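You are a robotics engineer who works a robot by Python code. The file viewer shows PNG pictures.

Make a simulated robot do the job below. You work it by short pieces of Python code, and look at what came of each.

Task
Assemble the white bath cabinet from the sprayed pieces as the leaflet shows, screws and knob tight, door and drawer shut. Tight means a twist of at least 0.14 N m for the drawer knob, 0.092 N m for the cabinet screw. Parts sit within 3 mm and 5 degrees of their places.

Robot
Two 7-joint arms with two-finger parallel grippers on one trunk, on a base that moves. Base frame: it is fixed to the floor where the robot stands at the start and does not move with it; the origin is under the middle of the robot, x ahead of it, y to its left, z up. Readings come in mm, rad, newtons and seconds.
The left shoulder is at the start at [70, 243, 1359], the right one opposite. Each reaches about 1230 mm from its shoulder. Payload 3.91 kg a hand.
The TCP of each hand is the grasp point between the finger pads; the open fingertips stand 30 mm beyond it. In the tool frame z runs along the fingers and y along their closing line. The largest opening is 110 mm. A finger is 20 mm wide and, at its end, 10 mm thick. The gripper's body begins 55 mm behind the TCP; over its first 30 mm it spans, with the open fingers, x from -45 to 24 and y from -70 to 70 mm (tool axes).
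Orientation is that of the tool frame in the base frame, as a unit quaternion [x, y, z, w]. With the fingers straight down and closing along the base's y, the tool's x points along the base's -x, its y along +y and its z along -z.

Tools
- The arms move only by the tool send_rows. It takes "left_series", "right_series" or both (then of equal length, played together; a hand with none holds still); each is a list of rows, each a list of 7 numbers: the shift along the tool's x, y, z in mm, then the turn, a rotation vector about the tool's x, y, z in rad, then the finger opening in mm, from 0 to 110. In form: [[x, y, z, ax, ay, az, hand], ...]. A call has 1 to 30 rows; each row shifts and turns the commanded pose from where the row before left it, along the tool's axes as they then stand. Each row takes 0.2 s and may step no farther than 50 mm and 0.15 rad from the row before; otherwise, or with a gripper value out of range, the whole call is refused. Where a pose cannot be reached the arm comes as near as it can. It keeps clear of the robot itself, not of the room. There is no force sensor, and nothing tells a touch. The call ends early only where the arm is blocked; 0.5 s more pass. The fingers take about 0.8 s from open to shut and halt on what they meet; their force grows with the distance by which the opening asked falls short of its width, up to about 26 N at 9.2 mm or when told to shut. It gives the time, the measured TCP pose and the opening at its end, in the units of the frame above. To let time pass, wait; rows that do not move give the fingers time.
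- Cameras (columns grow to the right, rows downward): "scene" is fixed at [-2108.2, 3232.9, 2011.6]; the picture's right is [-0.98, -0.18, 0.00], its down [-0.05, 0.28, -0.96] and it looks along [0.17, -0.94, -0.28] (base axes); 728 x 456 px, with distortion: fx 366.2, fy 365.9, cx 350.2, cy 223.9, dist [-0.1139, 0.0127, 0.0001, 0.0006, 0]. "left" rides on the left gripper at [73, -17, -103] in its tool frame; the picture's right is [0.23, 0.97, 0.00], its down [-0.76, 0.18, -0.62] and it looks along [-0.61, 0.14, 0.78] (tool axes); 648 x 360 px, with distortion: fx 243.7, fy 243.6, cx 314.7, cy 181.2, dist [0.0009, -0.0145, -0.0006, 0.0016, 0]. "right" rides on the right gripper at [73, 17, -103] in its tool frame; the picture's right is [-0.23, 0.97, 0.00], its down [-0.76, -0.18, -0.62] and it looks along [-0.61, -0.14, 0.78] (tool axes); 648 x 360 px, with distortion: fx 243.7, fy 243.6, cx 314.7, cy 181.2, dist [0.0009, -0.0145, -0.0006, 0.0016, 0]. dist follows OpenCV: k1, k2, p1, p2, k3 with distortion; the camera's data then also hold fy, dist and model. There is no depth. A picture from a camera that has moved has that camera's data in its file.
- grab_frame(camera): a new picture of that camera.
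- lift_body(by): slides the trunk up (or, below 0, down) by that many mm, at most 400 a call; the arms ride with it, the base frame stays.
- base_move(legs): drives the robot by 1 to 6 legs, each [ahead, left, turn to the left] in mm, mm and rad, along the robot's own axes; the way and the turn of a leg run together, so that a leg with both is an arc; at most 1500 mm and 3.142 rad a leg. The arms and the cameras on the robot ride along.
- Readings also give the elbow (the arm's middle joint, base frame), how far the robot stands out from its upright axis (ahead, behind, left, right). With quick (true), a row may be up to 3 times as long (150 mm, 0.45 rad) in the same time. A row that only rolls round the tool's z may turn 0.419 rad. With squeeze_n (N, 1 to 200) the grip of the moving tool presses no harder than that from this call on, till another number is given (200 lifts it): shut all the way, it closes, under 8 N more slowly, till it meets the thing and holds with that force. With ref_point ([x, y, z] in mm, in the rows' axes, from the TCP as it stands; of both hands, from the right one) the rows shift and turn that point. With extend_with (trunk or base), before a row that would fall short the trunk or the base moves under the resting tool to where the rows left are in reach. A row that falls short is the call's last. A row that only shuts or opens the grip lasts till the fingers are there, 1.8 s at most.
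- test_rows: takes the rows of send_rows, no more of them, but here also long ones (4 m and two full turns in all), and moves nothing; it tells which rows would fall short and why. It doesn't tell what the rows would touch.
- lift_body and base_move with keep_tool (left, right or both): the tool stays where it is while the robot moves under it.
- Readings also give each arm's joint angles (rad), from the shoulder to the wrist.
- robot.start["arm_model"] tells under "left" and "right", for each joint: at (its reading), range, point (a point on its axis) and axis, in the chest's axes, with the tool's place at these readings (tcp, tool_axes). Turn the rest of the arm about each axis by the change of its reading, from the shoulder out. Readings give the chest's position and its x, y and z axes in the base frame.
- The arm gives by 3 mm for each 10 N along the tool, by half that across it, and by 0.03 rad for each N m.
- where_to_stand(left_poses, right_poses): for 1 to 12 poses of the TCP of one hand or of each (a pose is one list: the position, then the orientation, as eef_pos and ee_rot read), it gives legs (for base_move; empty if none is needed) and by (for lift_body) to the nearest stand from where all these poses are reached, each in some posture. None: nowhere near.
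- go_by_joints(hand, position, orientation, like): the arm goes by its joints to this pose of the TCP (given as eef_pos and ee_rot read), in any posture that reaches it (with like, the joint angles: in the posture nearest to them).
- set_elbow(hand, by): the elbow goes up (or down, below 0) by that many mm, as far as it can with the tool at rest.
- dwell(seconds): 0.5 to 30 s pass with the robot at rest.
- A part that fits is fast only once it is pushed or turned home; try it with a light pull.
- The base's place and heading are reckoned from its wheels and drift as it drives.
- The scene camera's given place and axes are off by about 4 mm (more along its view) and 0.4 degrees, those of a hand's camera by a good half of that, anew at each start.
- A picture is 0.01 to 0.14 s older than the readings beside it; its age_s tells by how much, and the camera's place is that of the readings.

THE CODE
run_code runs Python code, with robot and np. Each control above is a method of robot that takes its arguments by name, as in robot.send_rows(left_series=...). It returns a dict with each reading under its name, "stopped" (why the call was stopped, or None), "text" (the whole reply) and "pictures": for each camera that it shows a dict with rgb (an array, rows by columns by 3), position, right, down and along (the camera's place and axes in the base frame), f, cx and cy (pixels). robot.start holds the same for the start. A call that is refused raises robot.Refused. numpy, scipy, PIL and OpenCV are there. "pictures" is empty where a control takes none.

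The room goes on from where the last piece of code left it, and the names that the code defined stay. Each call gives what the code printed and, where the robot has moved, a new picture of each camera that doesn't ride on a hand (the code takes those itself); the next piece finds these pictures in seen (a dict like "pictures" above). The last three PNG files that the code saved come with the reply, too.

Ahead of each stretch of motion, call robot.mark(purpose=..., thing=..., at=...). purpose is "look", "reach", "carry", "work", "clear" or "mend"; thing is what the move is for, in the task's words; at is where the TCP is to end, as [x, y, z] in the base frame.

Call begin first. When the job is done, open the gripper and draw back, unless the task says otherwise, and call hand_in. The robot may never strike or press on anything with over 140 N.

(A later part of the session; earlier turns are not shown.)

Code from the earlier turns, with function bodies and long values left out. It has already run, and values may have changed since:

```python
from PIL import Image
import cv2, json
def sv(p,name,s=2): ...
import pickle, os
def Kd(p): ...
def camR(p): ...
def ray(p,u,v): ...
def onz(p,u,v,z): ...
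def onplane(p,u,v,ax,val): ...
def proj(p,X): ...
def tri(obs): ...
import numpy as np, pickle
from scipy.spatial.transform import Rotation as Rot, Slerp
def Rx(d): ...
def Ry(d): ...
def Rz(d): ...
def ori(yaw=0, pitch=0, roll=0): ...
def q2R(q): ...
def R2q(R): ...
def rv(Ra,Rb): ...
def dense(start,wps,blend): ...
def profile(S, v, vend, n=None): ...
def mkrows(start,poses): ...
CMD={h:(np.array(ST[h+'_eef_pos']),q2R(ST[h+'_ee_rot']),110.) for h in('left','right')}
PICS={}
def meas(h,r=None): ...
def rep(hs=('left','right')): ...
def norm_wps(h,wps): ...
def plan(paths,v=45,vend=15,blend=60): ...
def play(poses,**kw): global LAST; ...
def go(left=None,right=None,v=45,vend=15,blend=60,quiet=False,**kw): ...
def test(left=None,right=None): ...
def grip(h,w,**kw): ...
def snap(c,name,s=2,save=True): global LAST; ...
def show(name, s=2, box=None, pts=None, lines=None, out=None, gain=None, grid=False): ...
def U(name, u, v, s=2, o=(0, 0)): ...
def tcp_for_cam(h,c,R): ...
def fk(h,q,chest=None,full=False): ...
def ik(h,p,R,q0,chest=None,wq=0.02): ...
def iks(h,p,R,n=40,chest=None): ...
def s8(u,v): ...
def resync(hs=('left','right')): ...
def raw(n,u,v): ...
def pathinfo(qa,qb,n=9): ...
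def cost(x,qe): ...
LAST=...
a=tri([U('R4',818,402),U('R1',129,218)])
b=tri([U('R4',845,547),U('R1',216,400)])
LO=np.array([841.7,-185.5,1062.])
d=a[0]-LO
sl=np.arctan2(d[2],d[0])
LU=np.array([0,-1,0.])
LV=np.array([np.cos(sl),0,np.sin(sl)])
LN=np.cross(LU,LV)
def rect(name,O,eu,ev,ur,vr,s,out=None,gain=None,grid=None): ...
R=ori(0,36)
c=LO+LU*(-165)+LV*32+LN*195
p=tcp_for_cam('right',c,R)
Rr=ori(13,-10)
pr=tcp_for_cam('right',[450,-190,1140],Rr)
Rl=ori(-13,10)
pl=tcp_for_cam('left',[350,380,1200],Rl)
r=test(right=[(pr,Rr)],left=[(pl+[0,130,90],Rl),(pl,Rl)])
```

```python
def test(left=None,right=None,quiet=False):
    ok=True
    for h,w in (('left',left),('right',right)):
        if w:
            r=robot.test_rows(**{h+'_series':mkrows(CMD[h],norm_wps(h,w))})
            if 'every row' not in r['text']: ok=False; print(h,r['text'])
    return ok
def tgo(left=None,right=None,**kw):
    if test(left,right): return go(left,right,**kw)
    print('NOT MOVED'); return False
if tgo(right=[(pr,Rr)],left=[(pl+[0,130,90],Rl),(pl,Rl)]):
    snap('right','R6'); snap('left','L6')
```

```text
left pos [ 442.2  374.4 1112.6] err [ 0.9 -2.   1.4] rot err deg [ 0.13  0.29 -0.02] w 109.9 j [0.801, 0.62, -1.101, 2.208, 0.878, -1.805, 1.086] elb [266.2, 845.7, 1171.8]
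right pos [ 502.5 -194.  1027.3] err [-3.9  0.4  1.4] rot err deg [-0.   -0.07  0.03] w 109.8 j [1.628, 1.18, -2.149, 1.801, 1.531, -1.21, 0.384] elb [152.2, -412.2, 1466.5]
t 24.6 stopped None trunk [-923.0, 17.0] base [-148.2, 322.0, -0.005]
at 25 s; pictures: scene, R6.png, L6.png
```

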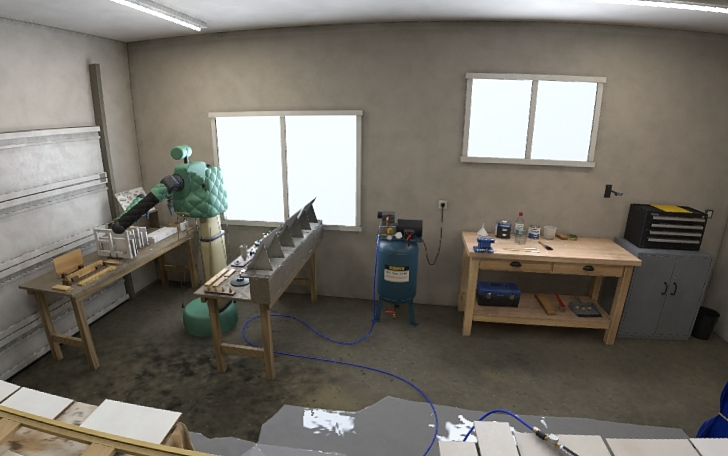

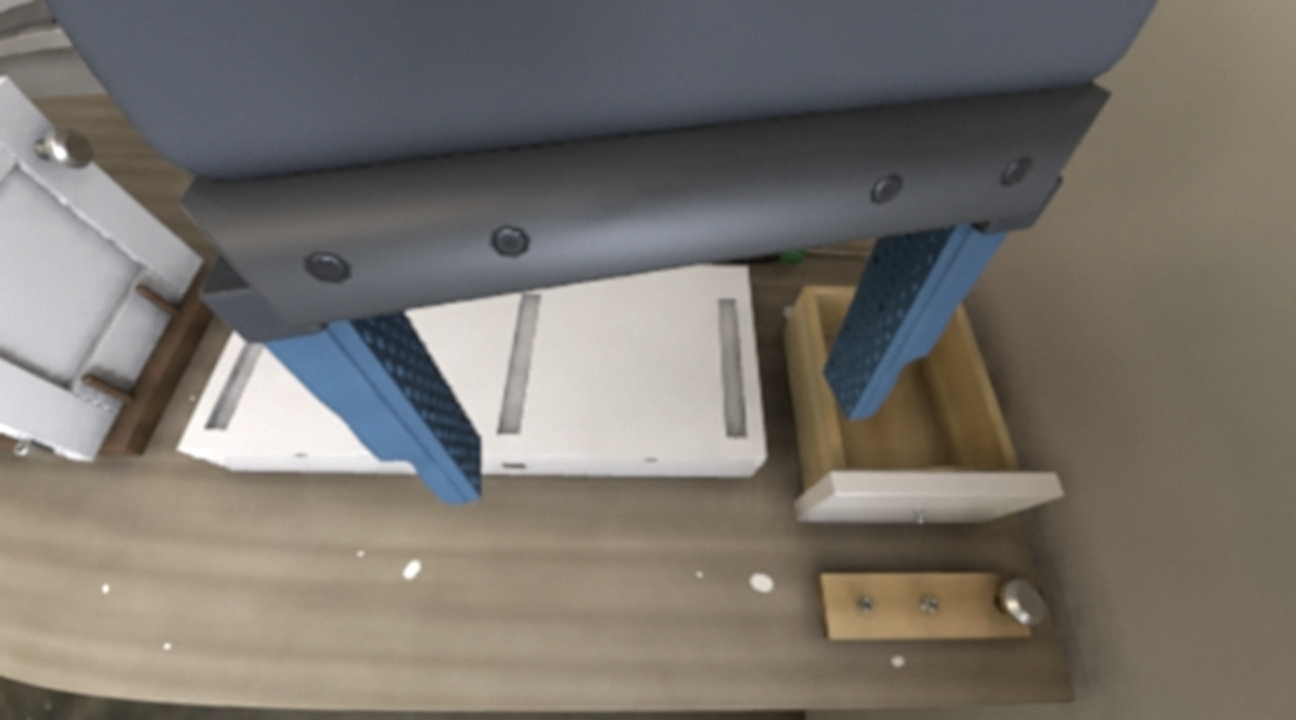

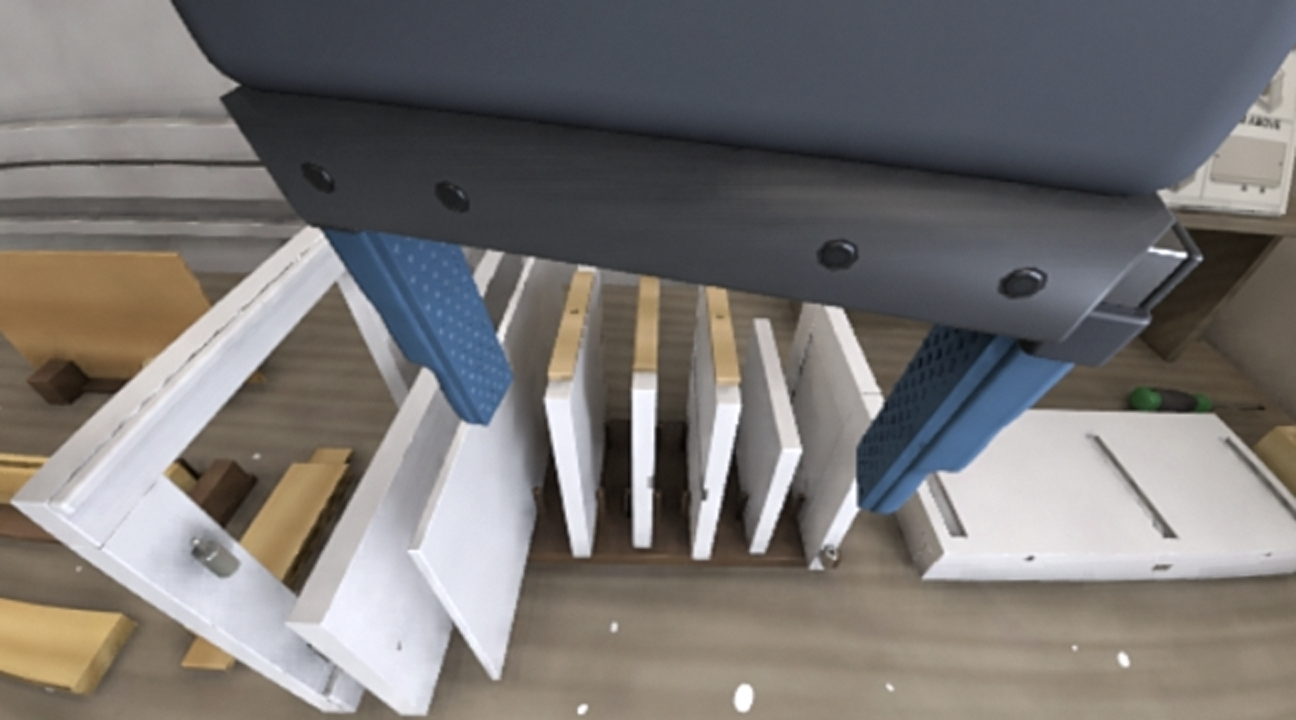

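```python
for n,p in PICS.items():
    if 'tool' in p:
        t,R,w=p['tool']; print(n,R.T@(p['position']-t),R.T@p['along'],R.T@p['right'])
r=robot.grab_frame(camera='left'); print(r.keys(), r['text'])
show('L6',s=5,box=(230,110,500,310),out='a.png',grid=20)
show('R6',s=5,box=(340,120,560,340),out='b.png',grid=20)
```

```text
dict_keys(['stopped', 'text', 'taken', 'pictures']) taken
at 25 s; pictures: a.png, b.png
```

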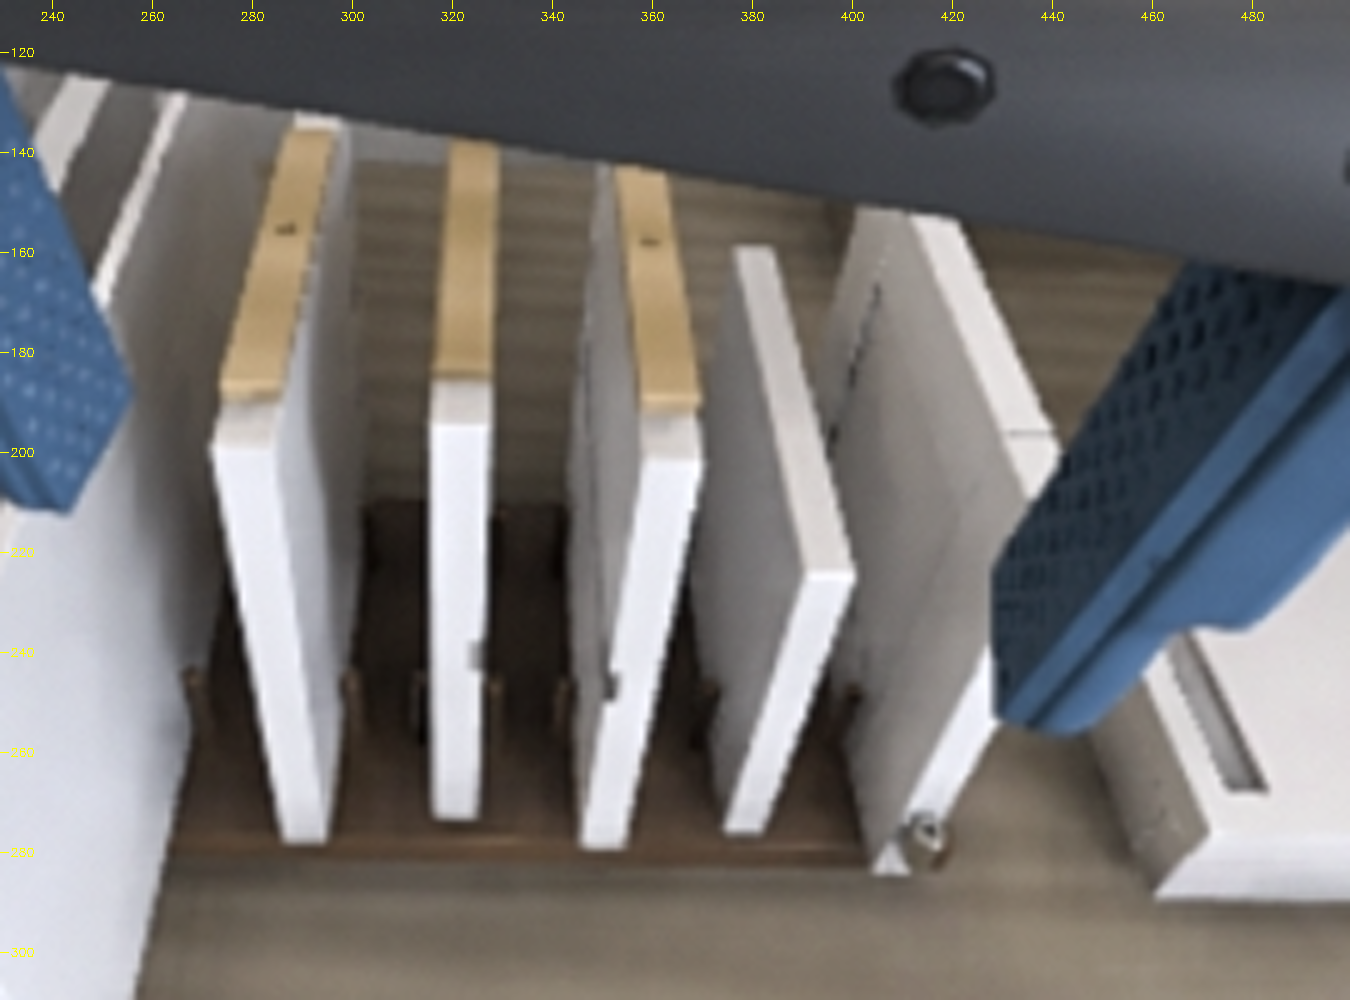

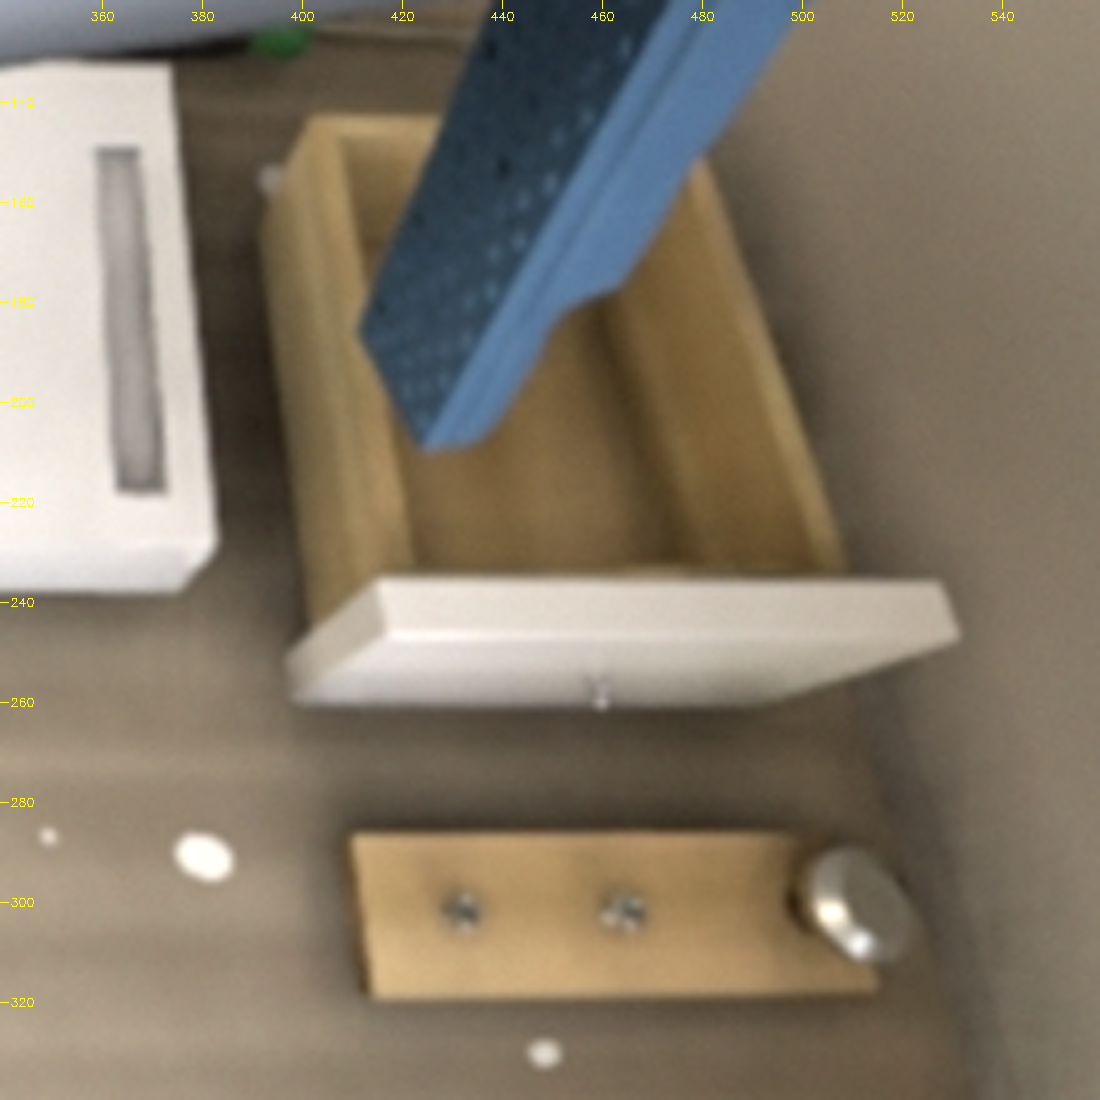

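```python
def snap(c,name,s=2,save=True):
    r=robot.grab_frame(camera=c); p=r['pictures'][c]; PICS[name]=p
    if c!='scene': p['tool']=meas(c)
    p['cam']=c; p['base']=LAST.get('robot x, y, heading')
    pickle.dump(p,open('pic_'+name+'.pkl','wb'))
    if save: show(name,s=s)
    return p
for n,h in(('R6','right'),('L6','left')):
    p=PICS[n];p['tool']=meas(h);t,R,w=p['tool']; print(n,R.T@(p['position']-t),R.T@p['along'],R.T@p['right'])
def T(label,*o):
    X,e=tri([U(*a) for a in o]); print(label,X.round(1),[tuple(x.tolist()) for x in e]); return X
T('base NL',('R6',180,449),('L6',945,566))
T('base FR',('R6',749,266),('R2',830,533),('L6',1212,413))
T('base FL',('R2',464,622),('L1',901,645))
T('slotM far',('R6',531,295),('R2',684,605),('L6',1093,435))
T('slotM near',('R6',508,433),('L6',1171,537))
T('slotL near',('R6',215,429),('L6',958,535))
T('slotR near',('R6',736,436),('R2',877,696))
T('slotR far',('R6',727,299),('R2',829,567),('L6',1226,439))
T('spot',('R6',412,569),('L6',1124,659))
T('spot',('R6',360,553),('L6',1075,648))
T('spot',('R6',105,588),('L6',890,687))
T('Lside hole',('L6',574,311),('L2',1011,506),('L1',491,619))
T('Rside hole',('L6',720,316),('L2',1166,537),('L1',659,665))
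T('knob door',('R6',68,148),('R2',330,616),('L1',857,597))
T('back near top',('L6',414,551),('L2',945,663))
for uv in [(1072,698),(1050,600),(1000,450),(800,710),(300,705)]: print(uv,onz(*U('R6',*uv),760))
```

```text
R6 [  73.246   16.32  -103.423] [-0.607 -0.14   0.782] [-0.226  0.974 -0.001]
L6 [  76.028  -17.757 -103.396] [-0.607  0.142  0.782] [ 0.226  0.974 -0.002]
base NL [541.1 127.3 807.7] [(0.2, -5.8), (1.5, 5.0)]
base FR [ 715.5 -274.8  809.7] [(0.4, -2.3), (-0.3, 0.2), (0.3, 1.6)]
base FL [714.1 127.9 812.5] [(-0.0, -1.8), (-0.1, 2.0)]
slotM far [678.6 -93.9 813. ] [(-0.4, -1.5), (-0.7, -1.2), (1.4, 2.2)]
slotM near [559.9 -93.3 812.1] [(-0.1, -2.4), (0.9, 1.9)]
slotL near [560.3 107.4 812.5] [(-0.0, -1.6), (0.4, 1.3)]
slotR near [ 563.3 -252.2  811.2] [(0.9, -0.5), (-0.6, 0.6)]
slotR far [ 678.5 -255.5  811.6] [(-1.0, -2.5), (-0.2, -1.3), (1.6, 2.9)]
spot [477. -26. 759.] [(0.1, -2.3), (1.1, 1.9)]
spot [487.   13.2 759.2] [(0.1, -2.4), (1.1, 2.1)]
spot [459.5 184.9 760.7] [(0.3, -1.9), (0.6, 1.9)]
Lside hole [628.2 435.3 992.2] [(0.5, 0.6), (0.4, 0.1), (-0.8, -0.7)]
Rside hole [628.4 331.5 990.8] [(0.9, 0.4), (0.3, -0.0), (-1.2, -0.8)]
knob door [715.7 200.2 921.5] [(1.0, -0.5), (-0.6, -1.9), (-0.3, 2.9)]
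back near top [495.9 490.5 963.6] [(-14.2, 28.4), (8.0, -25.4)]
(1072, 698) [ 399.606 -480.795  760.   ]
(1050, 600) [ 460.213 -486.404  760.   ]
(1000, 450) [ 573.518 -485.372  760.   ]
(800, 710) [ 396.954 -292.922  760.   ]
(300, 705) [398.799  25.509 760.   ]
at 25 s; pictures: none, as the robot has not moved
```

```python
src2=r'''
from scipy.ndimage import map_coordinates, gaussian_filter
from scipy.optimize import least_squares
def rvm(v): return cv2.Rodrigues(np.asarray(v,float))[0]
def P6(v): 
    M=np.eye(4);M[:3,:3]=rvm(np.radians(v[3:6]));M[:3,3]=v[:3];return M
def TM(p,R):
    M=np.eye(4);M[:3,:3]=R;M[:3,3]=p;return M
def to6(M): return np.r_[M[:3,3],np.degrees(Rot.from_matrix(M[:3,:3]).as_rotvec())]
inv=np.linalg.inv
def _he(s):
    a=np.array([-0.6065,0.1414*s,0.7824]);a/=np.linalg.norm(a); r=np.array([a[1],-a[0],0]);r/=np.linalg.norm(r)
    return TM([73,-17*s,-103],np.array([r,np.cross(a,r),a]).T)
HE={'left':_he(1),'right':_he(-1)}
def tool_read(n):
    p=PICS[n]
    if 'T0' not in p: p['T0']=TM(p['position'],camR(p))@inv(HE[p['cam']])
    return p['T0']
def toolT(n,PR):
    p=PICS[n];M=tool_read(n)
    if 'm_'+n in PR: M=M@P6(PR['m_'+n])
    if p.get('odo'): o=PR[p['odo']];M=P6([o[0],o[1],0,0,0,o[2]])@M
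    return M
def camT(n,PR): h=PICS[n]['cam'];return toolT(n,PR)@HE[h]@P6(PR['he_'+h])
def cpic(n):
    M=camT(n,PR);p=dict(PICS[n]);p.update(position=M[:3,3],right=M[:3,0],down=M[:3,1],along=M[:3,2]);return p
def pj(p,M,X):
    Xc=(X-M[:3,3])@M[:3,:3];z=np.maximum(Xc[...,2],1e-3);x=Xc[...,0]/z;y=Xc[...,1]/z;r2=x*x+y*y;k=p['dist']
    f=1+k[0]*r2+k[1]*r2*r2
    return np.stack([p['f']*(x*f+2*k[2]*x*y+k[3]*(r2+2*x*x))+p['cx'],p['fy']*(y*f+k[2]*(r2+2*y*y)+2*k[3]*x*y)+p['cy']],-1),r2
def boxE(b):
    x0,x1,y0,y1,z0,z1=b;E=[]
    for y in(y0,y1):
        for z in(z0,z1):E.append([[x0,y,z],[x1,y,z]])
    for x in(x0,x1):
        for z in(z0,z1):E.append([[x,y0,z],[x,y1,z]])
    for x in(x0,x1):
        for y in(y0,y1):E.append([[x,y,z0],[x,y,z1]])
    return E
def rectE(ax,c,a0,a1,b0,b1):
    q=[(a0,b0),(a1,b0),(a1,b1),(a0,b1)];f=lambda a,b:{0:[c,a,b],1:[a,c,b],2:[a,b,c]}[ax]
    return [[f(*q[i]),f(*q[(i+1)%4])] for i in range(4)]
def circE(ax,c,a,b,r,n=12):
    f=lambda a,b:{0:[c,a,b],1:[a,c,b],2:[a,b,c]}[ax];t=np.linspace(0,2*np.pi,n+1);r=r*(2/(1+np.cos(np.pi/n)))
    return [[f(a+r*np.cos(t[i]),b+r*np.sin(t[i])),f(a+r*np.cos(t[i+1]),b+r*np.sin(t[i+1]))] for i in range(n)]
def poseOf(spec,PR):
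    if isinstance(spec,str): return P6(PR[spec])
    if spec[0]=='tool': return toolT(spec[1],PR)@P6(PR[spec[2]])
    if spec[0]=='on': return poseOf(spec[1],PR)@P6(PR[spec[2]])
    if spec[0]=='fn': return spec[1](PR)
def gmask(n):
    p=PICS[n]
    if 'mask' in p: return p['mask']
    a=gaussian_filter(p['rgb'][::-1,::-1].astype(float),(1,1,0))
    m=((a[...,2]>a[...,0]*1.35+2)).astype(np.uint8)
    m=cv2.morphologyEx(m,cv2.MORPH_OPEN,np.ones((3,3)))
    poly={'left':[(170,0),(240,85),(218,97),(300,222),(470,252),(930,326),(1020,345),(1108,368),(1150,322),(1202,260),(1165,192),(1200,172),(1296,30),(1296,0)],
          'right':[(45,0),(150,155),(190,175),(178,205),(215,260),(200,297),(245,343),(330,325),(880,240),(1035,227),(1065,180),(1055,170),(1110,93),(1095,75),(1160,0)]}[p['cam']]
    cv2.fillPoly(m,[(np.array(poly)/2).astype(np.int32)],1)
    m=cv2.dilate(m,np.ones((7,7)));p['mask']=m[::-1,::-1].astype(bool);return p['mask']
def occl(o,X,n,PR,eps=0.35):
    hid=np.zeros(len(X),bool)
    for part,spec in SC[n].items():
        M=poseOf(spec,PR);ol=(o-M[:3,3])@M[:3,:3];d=(X-M[:3,3])@M[:3,:3]-ol;d=np.where(np.abs(d)<1e-9,1e-9,d)
        for b in PARTS[part](PR)[0]:
            lo=np.array(b[0::2])+eps*.3;hi=np.array(b[1::2])-eps*.3
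            t1=(lo-ol)/d;t2=(hi-ol)/d;tn=np.minimum(t1,t2).max(1);tf=np.maximum(t1,t2).min(1)
            hid|=(tn<tf)&(tf>0)&(tn<1-eps/np.linalg.norm(d,axis=1))
    return hid
def samples(n,part,step=4,margin=2.5):
    p=PICS[n];C=camT(n,PR);M=poseOf(SC[n][part],PR);E=np.array(PARTS[part](PR)[1],float);Ew=E@M[:3,:3].T+M[:3,3]
    I=[];Tt=[]
    for i,e in enumerate(Ew):
        t=np.linspace(0,1,25);uv,r2=pj(p,C,e[0]+t[:,None]*(e[1]-e[0]));ok=r2<3.2
        if ok.sum()<2: continue
        ds=np.linalg.norm(np.diff(uv,axis=0),axis=1)*(ok[1:]&ok[:-1])+1e-6;s=np.r_[0,np.cumsum(ds)]
        k=max(1,int((s[-1]-2*margin)/step)+1); ss=np.linspace(margin,s[-1]-margin,k) if k>1 else [s[-1]/2]
        I+=[i]*k;Tt+=list(np.interp(ss,s,t))
    I=np.array(I,int);Tt=np.array(Tt)
    if len(I)==0: return I,Tt,np.zeros((0,2)),np.zeros((0,2))
    X=Ew[I,0]+Tt[:,None]*(Ew[I,1]-Ew[I,0]);uv,r2=pj(p,C,X);uv2,_=pj(p,C,X+1e-3*(Ew[I,1]-Ew[I,0]))
    d=uv2-uv;d/=np.linalg.norm(d,axis=1)[:,None]+1e-12;H,W=p['rgb'].shape[:2]
    ok=(r2<3.2)&(uv[:,0]>3)&(uv[:,0]<W-4)&(uv[:,1]>3)&(uv[:,1]<H-4)
    ui=np.clip(uv.round().astype(int),0,[W-1,H-1]);ok&=~gmask(n)[ui[:,1],ui[:,0]];ok&=~occl(C[:3,3],X,n,PR)
    return I[ok],Tt[ok],uv[ok],d[ok]
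def measure(n,part,rad=3,thr=2.5,step=4):
    p=PICS[n];I,Tt,uv,d=samples(n,part,step)
    if len(I)==0: return None
    if 'g' not in p: p['g']=[gaussian_filter(p['rgb'][...,c].astype(float),0.5) for c in range(3)]
    nr=np.c_[-d[:,1],d[:,0]];s=np.arange(-rad-1,rad+1.01,.25);prof=np.zeros((len(I),len(s),3))
    for a in(-1.5,0,1.5):
        q=uv[:,None]+s[None,:,None]*nr[:,None]+a*d[:,None]
        for c in range(3): prof[...,c]+=map_coordinates(p['g'][c],[q[...,1],q[...,0]],order=1,mode='nearest')/3
    g=np.linalg.norm(prof[:,4:]-prof[:,:-4],axis=2)/np.sqrt(3);sg=s[2:-2]
    pk=(g[:,1:-1]>=g[:,:-2])&(g[:,1:-1]>g[:,2:]);sc=np.where(pk,np.sqrt(g[:,1:-1])*np.exp(-.5*(sg[1:-1]/(rad*.7))**2),0);j=sc.argmax(1)+1;r=np.arange(len(I))
    gm=g[r,j];ok=(sc.max(1)>0)&(gm>thr)
    jl=np.maximum(j-2,0);jr=np.minimum(j+2,g.shape[1]-1);den=g[r,jl]-2*gm+g[r,jr];off=sg[j]+np.clip(.5*.5*(g[r,jl]-g[r,jr])/np.where(den<-1e-6,den,-1e-6),-.3,.3)
    w=np.clip(gm/12,.25,1)
    cnt=np.bincount(I[ok],minlength=I.max()+1)[I]; w=w*np.minimum(1,np.sqrt(8/np.maximum(cnt,1)))
    if ok.sum()==0: return None
    return dict(n=n,part=part,I=I[ok],t=Tt[ok],uv=(uv+off[:,None]*nr)[ok],nr=nr[ok],w=w[ok])
def solve(free,meas_,pts=(),sig=.5,extra=None,cov=False):
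    keys=list(free);idx={};x0=[];sg=[];mu=[]
    for k in keys:
        s=np.broadcast_to(np.array(free[k],float),np.shape(PR[k])).ravel();a=np.nonzero(s>0)[0];idx[k]=a
        v=np.ravel(PR[k]);x0+=list(v[a]);sg+=list(s[a]);mu+=list(np.ravel(MU[k])[a] if k in MU else (0*v[a] if k[:2]=='m_' else v[a]))
    x=np.array(x0,float);sg=np.array(sg);mu=np.array(mu)
    def unpack(x):
        Q=dict(PR);i=0
        for k in keys:
            v=np.array(PR[k],float).ravel().copy();v[idx[k]]=x[i:i+len(idx[k])];i+=len(idx[k]);Q[k]=v if np.ndim(PR[k]) else float(v[0])
        return Q
    class Tr(dict):
        def __getitem__(s,k): s.used.add(k);return dict.__getitem__(s,k)
    def blk(b,Q):
        if isinstance(b,dict):
            n=b['n'];M=poseOf(SC[n][b['part']],Q);E=np.array(PARTS[b['part']](Q)[1],float)[b['I']];X=(E[:,0]+b['t'][:,None]*(E[:,1]-E[:,0]))@M[:3,:3].T+M[:3,3]
            return ((pj(PICS[n],camT(n,Q),X)[0]-b['uv'])*b['nr']).sum(1)
        if callable(b): return np.atleast_1d(b(Q))
        n,fn,uv=b[:3];return (pj(PICS[n],camT(n,Q),np.array(fn(Q),float))[0]-uv)
    B=[m for m in meas_ if m]+list(pts)+([extra] if extra else [])
    Wt=[b['w']/sig if isinstance(b,dict) else (1. if callable(b) else 1/(b[3] if len(b)>3 else .3)) for b in B]
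    owner=sum([[k]*len(idx[k]) for k in keys],[]);deps=[]
    for b in B: t=Tr(PR);t.used=set();blk(b,t);deps.append(t.used)
    for it in range(4):
        Q=unpack(x);r=[blk(b,Q) for b in B];o=np.r_[0,np.cumsum([len(a) for a in r])];J=np.zeros((o[-1],len(x)))
        for j in range(len(x)):
            xx=x.copy();xx[j]+=1e-3;Q2=unpack(xx)
            for i,b in enumerate(B):
                if owner[j] in deps[i]: J[o[i]:o[i+1],j]=(blk(b,Q2)-r[i])/1e-3
        rr=np.concatenate(r);w=np.concatenate([np.broadcast_to(Wt[i],r[i].shape) for i in range(len(B))]);rob=np.concatenate([np.full(len(r[i]),0. if callable(B[i]) else 1.) for i in range(len(B))]);dx=np.zeros(len(x))
        for k in range(8):
            e=rr+J@dx;c=3 if(it==0 and k<3) else .7;ww=w*w/(1+rob*(e/c)**2)
            A=J.T@(J*ww[:,None])+np.diag(1/sg**2);dx=-np.linalg.solve(A,J.T@(ww*rr)+(x-mu)/sg**2)
        x=x+dx
        if np.abs(dx).max()<.05: break
    PR.update(unpack(x));sd=np.sqrt(np.diag(inv(A)));i=0
    for k in keys: SD[k]=sd[i:i+len(idx[k])];i+=len(idx[k])
    e=rr+J@dx;return [(B[i],e[o[i]:o[i+1]]) for i in range(len(B))]
MS=[1.2,1.2,1.2,.15,.15,.15]
def fit(pics,free,parts=None,pts=(),rads=(4,2.5,1.5),mfree=True,extra=None,thr=2.5,verbose=True):
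    free=dict(free)
    if mfree:
        for n in pics: PR.setdefault('m_'+n,np.zeros(6));free.setdefault('m_'+n,MS)
    tmp=[k for k in free if k not in MU and k[:2]!='m_']
    for k in tmp: MU[k]=np.copy(PR[k])
    try:
        for rad in rads:
            ms=[measure(n,pt,rad,thr) for n in pics for pt in SC[n] if parts is None or pt in parts]
            res=solve(free,ms,[q for q in list(pts)+sum([SPOT.get(n,[]) for n in pics],[])],extra=extra)
    finally:
        for k in tmp: del MU[k]
    if verbose:
        for n in pics:
            print(n,' '.join('%s:%d/%.2f'%(b['part'],len(e),np.median(np.abs(e))) for b,e in res if isinstance(b,dict) and b['n']==n),'pts',[round(float(np.linalg.norm(e)),1) for b,e in res if isinstance(b,tuple) and b[0]==n],'m',np.round(PR.get('m_'+n,0),2))
        for k in free:
            if k[:2] not in('m_','sp'): print(' ',k,np.round(PR[k],2),'+-',np.round(SD[k],2))
    return res
def ov(n,s=3,box=None,out=None,parts=None,pts=None,grid=20,gain=None):
    show(n,s=s,box=box,out='_t.png',grid=grid,gain=gain);a=np.array(Image.open('_t.png'));os.remove('_t.png');H,W=PICS[n]['rgb'].shape[:2];b=np.array((box or (0,0))[:2])
    tp=lambda uv:(np.array([W-1,H-1])-uv-b+.5)*s-.5
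    cols=[(255,0,0),(0,200,0),(255,0,255),(0,120,255),(255,128,0)]
    for i,pt in enumerate(SC.get(n,{})):
        if parts is not None and pt not in parts: continue
        for q in tp(samples(n,pt,step=max(1,9/s),margin=0)[2]): cv2.circle(a,tuple(np.round(q*16).astype(int).tolist()),14,cols[i%5],-1,cv2.LINE_AA,4)
    if pts is not None:
        for q in tp(pj(PICS[n],camT(n,PR),np.atleast_2d(np.array(pts,float)))[0]): cv2.drawMarker(a,tuple(np.round(q).astype(int).tolist()),(255,255,0),cv2.MARKER_CROSS,9,1)
    Image.fromarray(a).save(out or n+'.png');return a
def V(n,u,v,s=2,o=(0,0)): 
    _,u,v=U(n,u,v,s,o);return (cpic(n),u,v)
def T(label,*o):
    X,e=tri([V(*a) for a in o]); print(label,X.round(1),[tuple(x.tolist()) for x in e]); return X
def rectc(n,*a,**k):
    PICS['_c']=cpic(n);return rect('_c',*a,**k)
def blobs(n):
    p=PICS[n];g=p['rgb'].astype(float).min(2);bg=cv2.medianBlur(g.astype(np.uint8),31).astype(float);d=gaussian_filter(g-bg,.6)
    m=((d>.35*bg+6)&~gmask(n)).astype(np.uint8);k,lab,st,_=cv2.connectedComponentsWithStats(m);o=[]
    for i in range(1,k):
        x,y,w,h,a=st[i]
        if a>500 or max(w,h)>32 or x<3 or y<3 or x+w>645 or y+h>357: continue
        sl=np.s_[max(y-3,0):y+h+3,max(x-3,0):x+w+3]
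        if gmask(n)[sl].any(): continue
        dd=d[sl];ww=np.clip(dd-.3*dd.max(),0,.4*dd.max())*(cv2.dilate((lab[sl]==i).astype(np.uint8),np.ones((3,3)))>0);yy,xx=np.mgrid[sl];o.append(((ww*xx[:ww.shape[0],:ww.shape[1]]).sum()/ww.sum(),(ww*yy[:ww.shape[0],:ww.shape[1]]).sum()/ww.sum(),a))
    return o
def spots(n,tol=5):
    SPOT[n]=[];C=camT(n,PR);bl=blobs(n)
    if not bl: return
    bl=np.array(bl)
    for k in [k for k in PR if k[:3]=='sp_']:
        X=np.r_[PR[k],PR['zt']];uv,r2=pj(PICS[n],C,X)
        if r2>3.2 or occl(C[:3,3],X[None],n,PR)[0]: continue
        d=np.linalg.norm(bl[:,:2]-uv,axis=1);j=d.argmin()
        if d[j]<tol: SPOT[n].append((n,(lambda Q,k=k:np.r_[Q[k],Q['zt']]),bl[j,:2],.25))
'''
open('h2.py','w').write(src2);exec(src2)
PR={'he_left':np.zeros(6),'he_right':np.zeros(6),'odo0':np.zeros(3),'zt':760.};MU={'he_left':np.zeros(6),'he_right':np.zeros(6),'odo0':np.zeros(3)};SD={};SC={};PARTS={};SPOT={}
for n in('L0','L1','R0','R1'):PICS[n]['odo']='odo0'
print(HE['left'],HE['right'])
for n in ['L0','L1','L2','L6','R0','R1','R2','R3','R6']:
    print(n,[(onz(PICS[n],u,v,760)[:2].round().tolist(),int(a)) for u,v,a in blobs(n) if 390<onz(PICS[n],u,v,760)[0]<1000])
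print(to6(tool_read('L6')),to6(TM(*PICS['L6']['tool'][:2])),to6(tool_read('R6')),to6(TM(*PICS['R6']['tool'][:2])))
```

```text
[[   0.227   -0.762   -0.607   73.   ]
 [   0.974    0.178    0.141  -17.   ]
 [   0.      -0.623    0.782 -103.   ]
 [   0.       0.       0.       1.   ]] [[  -0.227   -0.762   -0.607   73.   ]
 [   0.974   -0.178   -0.141   17.   ]
 [   0.      -0.623    0.782 -103.   ]
 [   0.       0.       0.       1.   ]]
L0 [([644.0, 261.0], 5), ([651.0, 358.0], 10), ([723.0, 94.0], 127), ([661.0, 328.0], 2), ([667.0, 327.0], 7), ([676.0, 327.0], 7), ([602.0, 650.0], 7), ([765.0, -34.0], 3), ([685.0, 327.0], 5), ([534.0, 889.0], 4), ([577.0, 830.0], 6), ([610.0, 834.0], 118), ([777.0, 127.0], 46), ([793.0, 89.0], 37), ([668.0, 761.0], 28), ([664.0, 800.0], 11), ([709.0, 715.0], 28), ([730.0, 693.0], 2), ([818.0, 448.0], 195)]
L1 [([625.0, 394.0], 4), ([716.0, 100.0], 150), ([768.0, -275.0], 5), ([633.0, 527.0], 1), ([763.0, -33.0], 1), ([755.0, 150.0], 49), ([704.0, 437.0], 8), ([791.0, 90.0], 28), ([731.0, 393.0], 8), ([660.0, 720.0], 13), ([774.0, 426.0], 145), ([773.0, 514.0], 237), ([720.0, 935.0], 3), ([968.0, -97.0], 2), ([726.0, 996.0], 3), ([713.0, 1159.0], 11), ([781.0, 941.0], 2), ([909.0, 906.0], 1)]
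L2 [([434.0, 1025.0], 18), ([535.0, 887.0], 3), ([494.0, 1409.0], 12), ([595.0, 1057.0], 16), ([664.0, 798.0], 8), ([597.0, 1088.0], 21), ([609.0, 1034.0], 1), ([748.0, 575.0], 14), ([873.0, 210.0], 64), ([624.0, 1247.0], 1), ([650.0, 1310.0], 1), ([715.0, 1158.0], 8)]
L6 [([442.0, 424.0], 20), ([442.0, 612.0], 86), ([450.0, 302.0], 113), ([457.0, 185.0], 7), ([474.0, 498.0], 150), ([473.0, -24.0], 34), ([484.0, 14.0], 2), ([500.0, 405.0], 15), ([551.0, 104.0], 105), ([555.0, 221.0], 28), ([535.0, 889.0], 2), ([558.0, 750.0], 68), ([563.0, 203.0], 2), ([587.0, 798.0], 30), ([593.0, 1004.0], 83), ([664.0, 799.0], 7), ([685.0, 467.0], 1), ([769.0, 490.0], 172)]
R0 [([769.0, -320.0], 13), ([930.0, 135.0], 234), ([981.0, 194.0], 69), ([929.0, -180.0], 102)]
R1 [([769.0, -316.0], 4), ([889.0, 264.0], 4), ([890.0, 251.0], 4), ([928.0, 79.0], 15), ([895.0, -210.0], 98)]
R2 [([559.0, -286.0], 151), ([547.0, -350.0], 4), ([709.0, 233.0], 16), ([784.0, 631.0], 81), ([568.0, -350.0], 1), ([746.0, 247.0], 110), ([801.0, 554.0], 103), ([723.0, 135.0], 96), ([623.0, -289.0], 7), ([810.0, 363.0], 158), ([622.0, -484.0], 16), ([653.0, -350.0], 3), ([720.0, -284.0], 100), ([796.0, 89.0], 25), ([704.0, -323.0], 23), ([673.0, -484.0], 14), ([693.0, -461.0], 1), ([693.0, -482.0], 4), ([999.0, 2.0], 3), ([961.0, -191.0], 15), ([999.0, -15.0], 3), ([961.0, -220.0], 2)]
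R3 [([704.0, -323.0], 64), ([700.0, -268.0], 135), ([762.0, -252.0], 10)]
R6 [([424.0, -363.0], 24), ([429.0, 126.0], 3), ([454.0, -459.0], 141), ([472.0, -274.0], 86), ([462.0, 186.0], 7), ([480.0, -25.0], 56), ([478.0, -229.0], 1), ([525.0, -319.0], 114), ([543.0, -513.0], 160), ([551.0, -340.0], 31), ([557.0, 257.0], 65), ([558.0, 309.0], 9), ([596.0, 250.0], 52), ([621.0, -492.0], 1), ([633.0, 249.0], 51), ([639.0, -284.0], 4), ([678.0, 247.0], 26), ([708.0, -323.0], 15), ([715.0, -333.0], 7), ([878.0, 424.0], 27), ([910.0, 495.0], 43)]
[ 439.163  374.439 1112.585   19.381  169.193   -1.39 ] [ 442.2    374.4   1112.6     19.319  169.257   -1.539] [ 502.477 -194.552 1027.747   19.388 -169.016    1.648] [ 502.5   -194.    1027.3     19.293 -169.029    1.707]
at 25 s; pictures: none, as the robot has not moved
```

```python
show('L0',s=4,box=(130,190,490,360),out='a.png',grid=20)
show('L1',s=5,box=(200,180,470,360),out='b.png',grid=20)
show('L2',s=5,box=(350,130,648,360),out='c.png',grid=20)
```

```text
at 25 s; pictures: a.png, b.png, c.png
```

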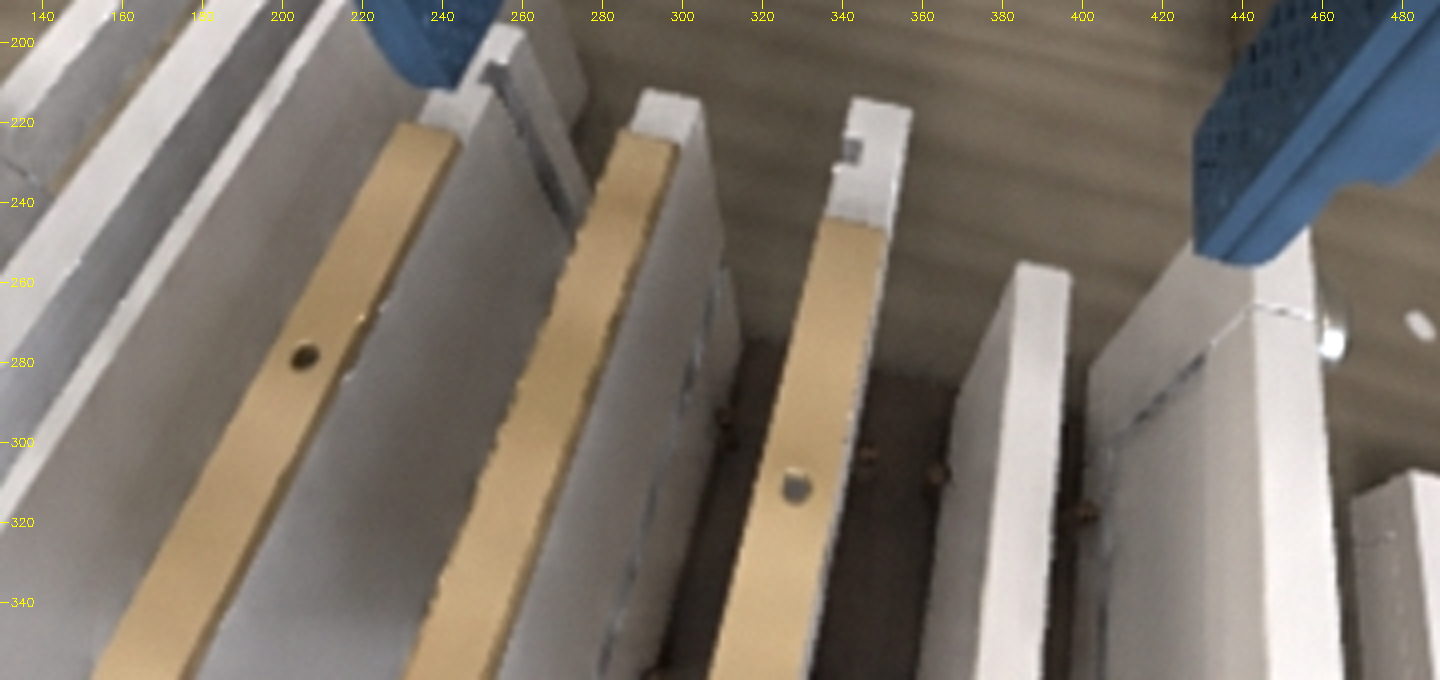

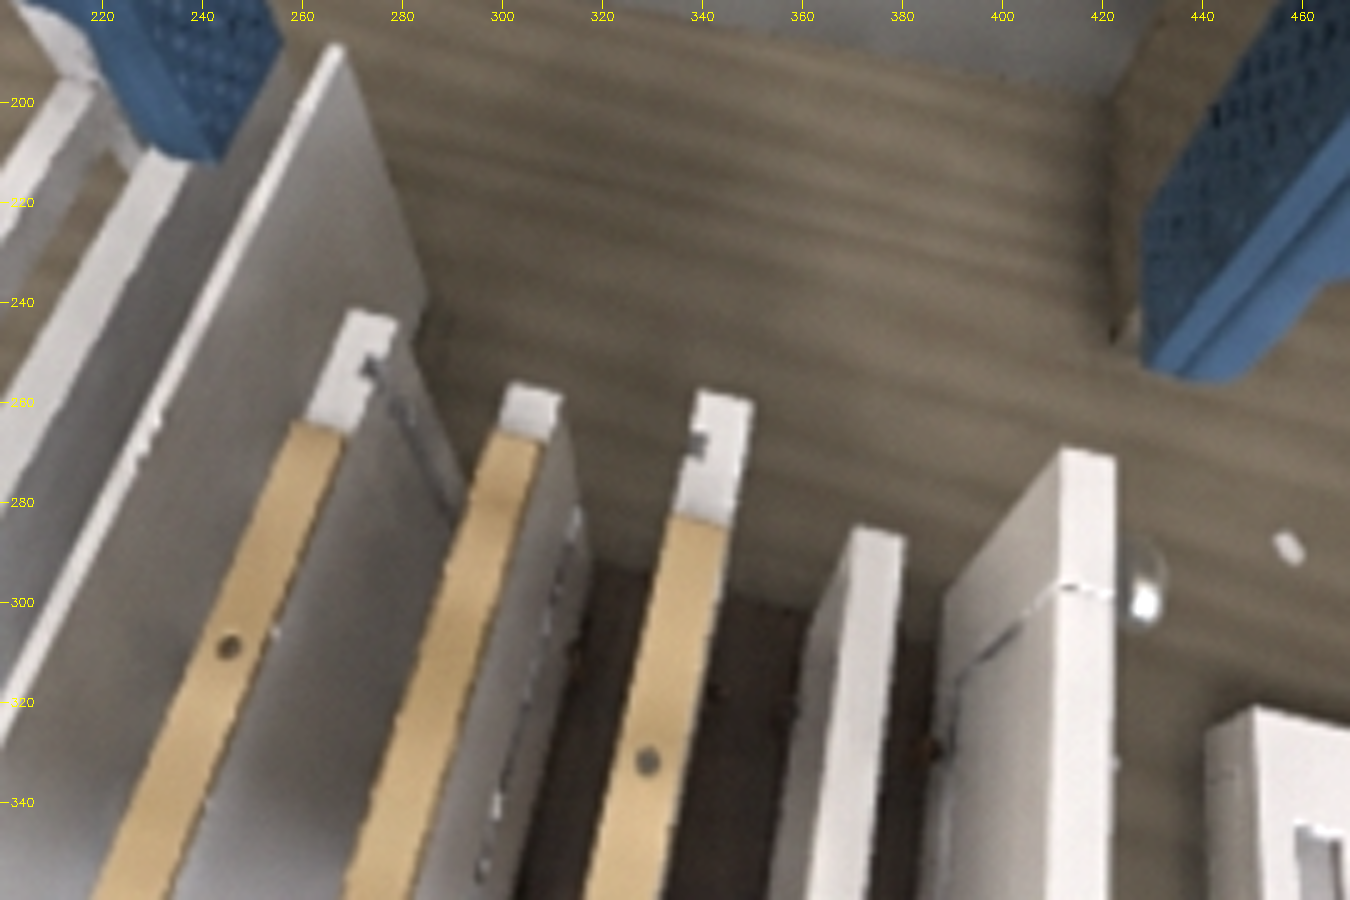

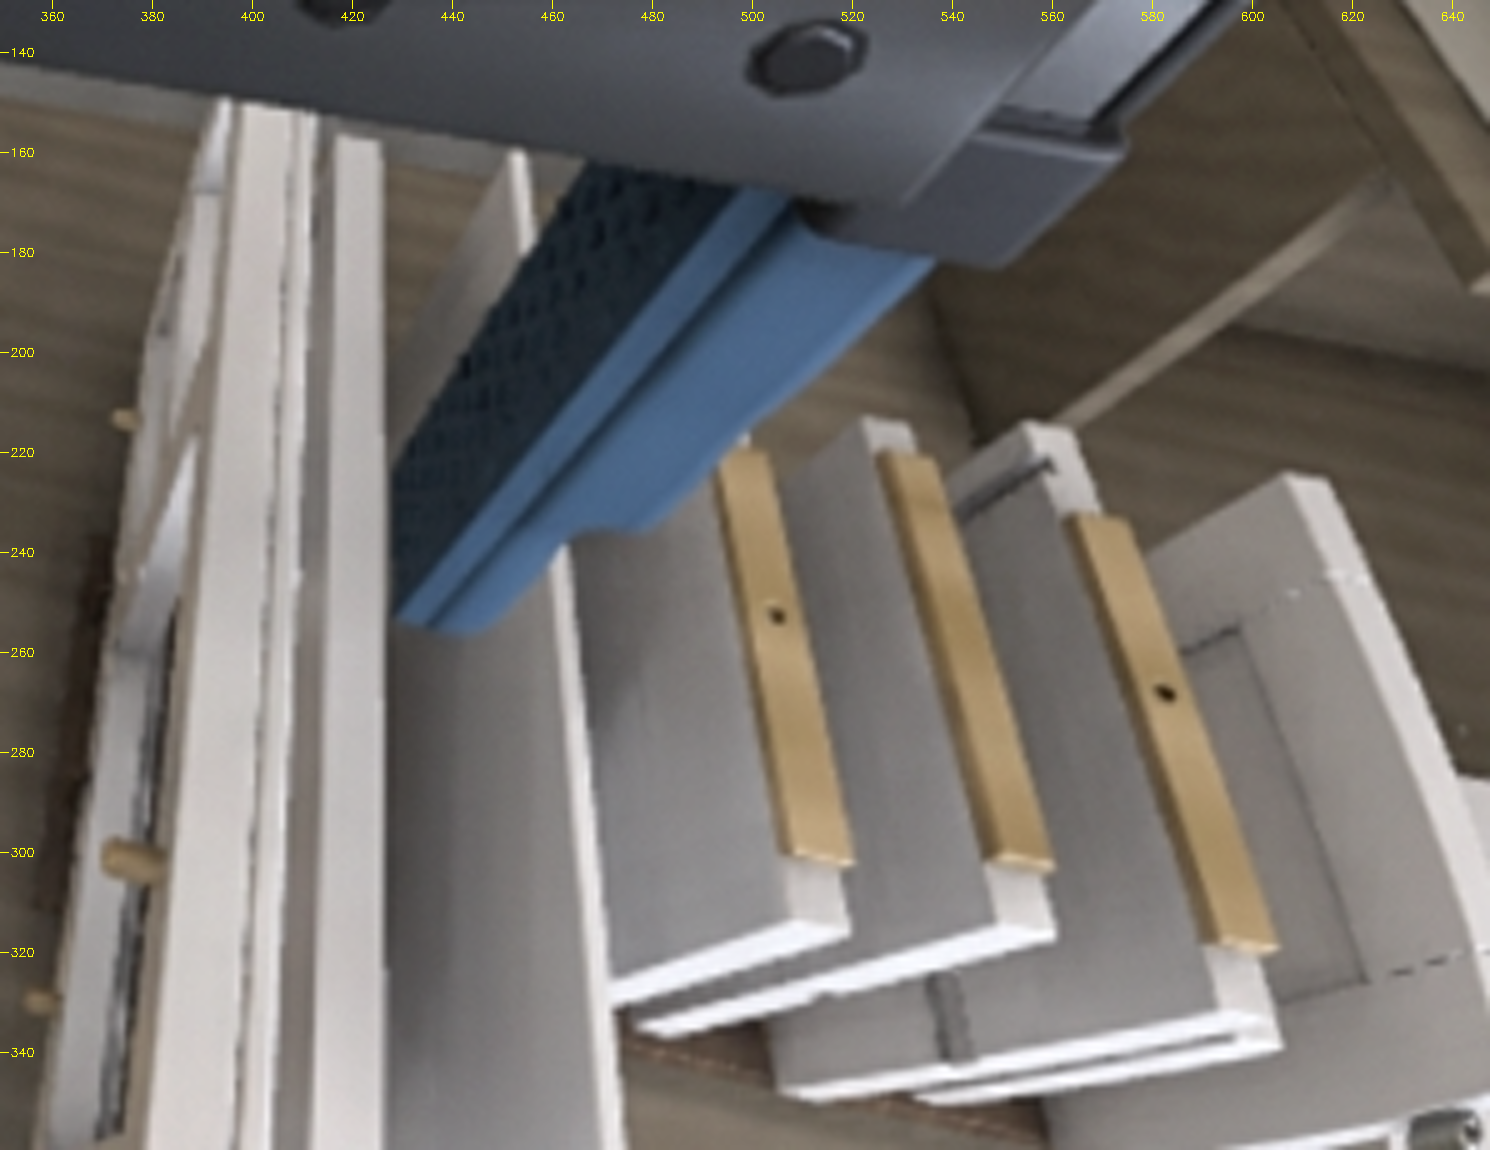

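```python
a6=lambda u,v:('L6',u,v,5,(230,110)); a0=lambda u,v:('L0',u,v,4,(130,190)); a1=lambda u,v:('L1',u,v,5,(200,180)); a2=lambda u,v:('L2',u,v,5,(350,130))
T('LS top near +y',a6(213,446),a2(788,921)); T('LS top near -y',a6(273,446),a2(849,932))
T('LS ten near +y',a6(221,381),a2(792,853)); T('LS ten far +y',a6(291,130),a2(722,448),a1(293,421),a0(398,122))
T('LS far top +y',a6(296,113),a1(351,309))
T('DV top near +y',a6(430,422),a2(998,924)); T('DV ten near +y',a6(434,369),a2(1000,857));T('DV ten far +y',a2(889,451),a1(495,431),a0(621,131));T('DV far top+y',a2(862,417),a1(510,383),a0(646,90));T('DV bot near +y',a6(432,818),a2(633,1028))
T('RS top near +y',a6(643,456),a2(1216,1011)); T('RS ten near +y',a6(640,392),a2(1224,940));T('RS ten far +y',a2(1076,515),a1(673,514),a0(824,217));T('RS far top+y',a2(1025,421),a1(699,389),a0(851,97));T('RS bot near +y',a6(580,848),a2(778,1094))
T('RS groove near top',a6(620,673),a2(980,1058))
T('SH top near -y',a6(855,570),a2(1283,1046));T('SH top far +y',a6(735,246),a1(854,526),a0(1016,262));T('SH bot near+y',a6(724,831),a2(910,1098))
T('door top far +y',a2(1283,473),a1(1063,448));T('door top far -y',a2(1326,478),a1(1116,458),('R2',277,585))
T('door seam near -y',a6(1055,436),a2(1490,950))
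T('back top far -y',a2(524,151),a1(344,46))
T('back bot far',a1(428,296),a0(587,100))
T('hinge door',a6(927,826),a2(1470,1133),('R6',20,446))
T('dowel top near tip',a2(107,857),('L1',0,0)) if 0 else None
for nm,uv in dict(back_near_top=(414,551),back_near_bot=(497,678),top_near_top=(288,625),top_near_bot=(400,713),fr_top=(15,500),fr_bot=(325,710),hinge=(200,548)).items():
    print(nm,[onplane(*V('L6',*uv),1,y).round().tolist() for y in ((483,) if 'back' in nm else (530,540) if 'top_' in nm else (560,580,600))])
```

```text
LS top near +y [550.1 442.3 983.7] [(0.1, -0.1), (-0.1, 0.1)]
LS top near -y [550.5 427.8 983.9] [(0.0, -0.0), (-0.0, 0.0)]
LS ten near +y [564.7 442.2 990.9] [(0.3, -0.4), (-0.3, 0.3)]
LS ten far +y [682.1 442.  992.1] [(1.1, 1.3), (0.8, 0.8), (-1.1, -0.9), (-0.8, -2.1)]
LS far top +y [723.7 447.2 970.9] [(0.7, 0.3), (-0.8, -0.4)]
DV top near +y [559.6 390.3 984.2] [(-0.1, 0.1), (0.1, -0.1)]
DV ten near +y [574.2 389.7 989.3] [(-0.3, 0.5), (0.4, -0.4)]
DV ten far +y [692.5 390.4 992.6] [(0.1, 0.8), (0.0, -0.1), (-0.0, -1.2)]
DV far top+y [708.  391.1 986.4] [(0.1, 0.6), (-0.5, -0.1), (0.6, -0.7)]
DV bot near +y [557.6 391.  786.1] [(-0.3, 0.6), (0.3, -0.5)]
RS top near +y [549.7 338.4 983.4] [(0.2, -0.4), (-0.4, 0.3)]
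RS ten near +y [564.2 338.6 991.7] [(0.0, -0.0), (-0.0, 0.0)]
RS ten far +y [682.6 339.2 992. ] [(0.4, 1.1), (-0.3, -0.4), (0.3, -1.4)]
RS far top+y [717.5 340.  987.4] [(0.2, 0.6), (-0.1, -0.3), (0.1, -0.6)]
RS bot near +y [547.9 338.9 783.9] [(-0.1, 0.2), (0.1, -0.2)]
RS groove near top [550.4 334.8 889.1] [(0.0, -0.0), (-0.0, 0.0)]
SH top near -y [559.2 271.7 928.7] [(0.1, -0.1), (-0.1, 0.1)]
SH top far +y [709.3 287.3 928.3] [(1.3, 0.3), (-0.9, -0.0), (-0.8, -1.1)]
SH bot near+y [557.6 285.8 777.7] [(-0.0, 0.1), (0.0, -0.1)]
door top far +y [732.7 236.  964.8] [(0.1, 0.2), (-0.1, -0.3)]
door top far -y [734.8 220.9 964.9] [(0.3, 0.7), (-0.3, 0.7), (-0.1, -1.5)]
door seam near -y [587.6 214.4 953.3] [(0.8, -1.0), (-1.1, 0.7)]
back top far -y [809.8 484.5 979.2] [(0.0, 0.0), (-0.0, -0.0)]
back bot far [815.4 490.5 761.9] [(0.0, -0.0), (-0.0, 0.0)]
hinge door [536.2 202.5 864.1] [(-24.3, 11.8), (26.0, -10.7), (14.4, 5.9)]
back_near_top [[453.0, 483.0, 986.0]]
back_near_bot [[453.0, 483.0, 794.0]]
top_near_top [[425.0, 530.0, 973.0], [430.0, 540.0, 958.0]]
top_near_bot [[425.0, 530.0, 827.0], [430.0, 540.0, 803.0]]
fr_top [[419.0, 560.0, 1076.0], [427.0, 580.0, 1062.0], [435.0, 600.0, 1048.0]]
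fr_bot [[418.0, 560.0, 860.0], [426.0, 580.0, 822.0], [434.0, 600.0, 785.0]]
hinge [[442.0, 560.0, 1006.0], [453.0, 580.0, 984.0], [463.0, 600.0, 963.0]]
at 25 s; pictures: none, as the robot has not moved
```

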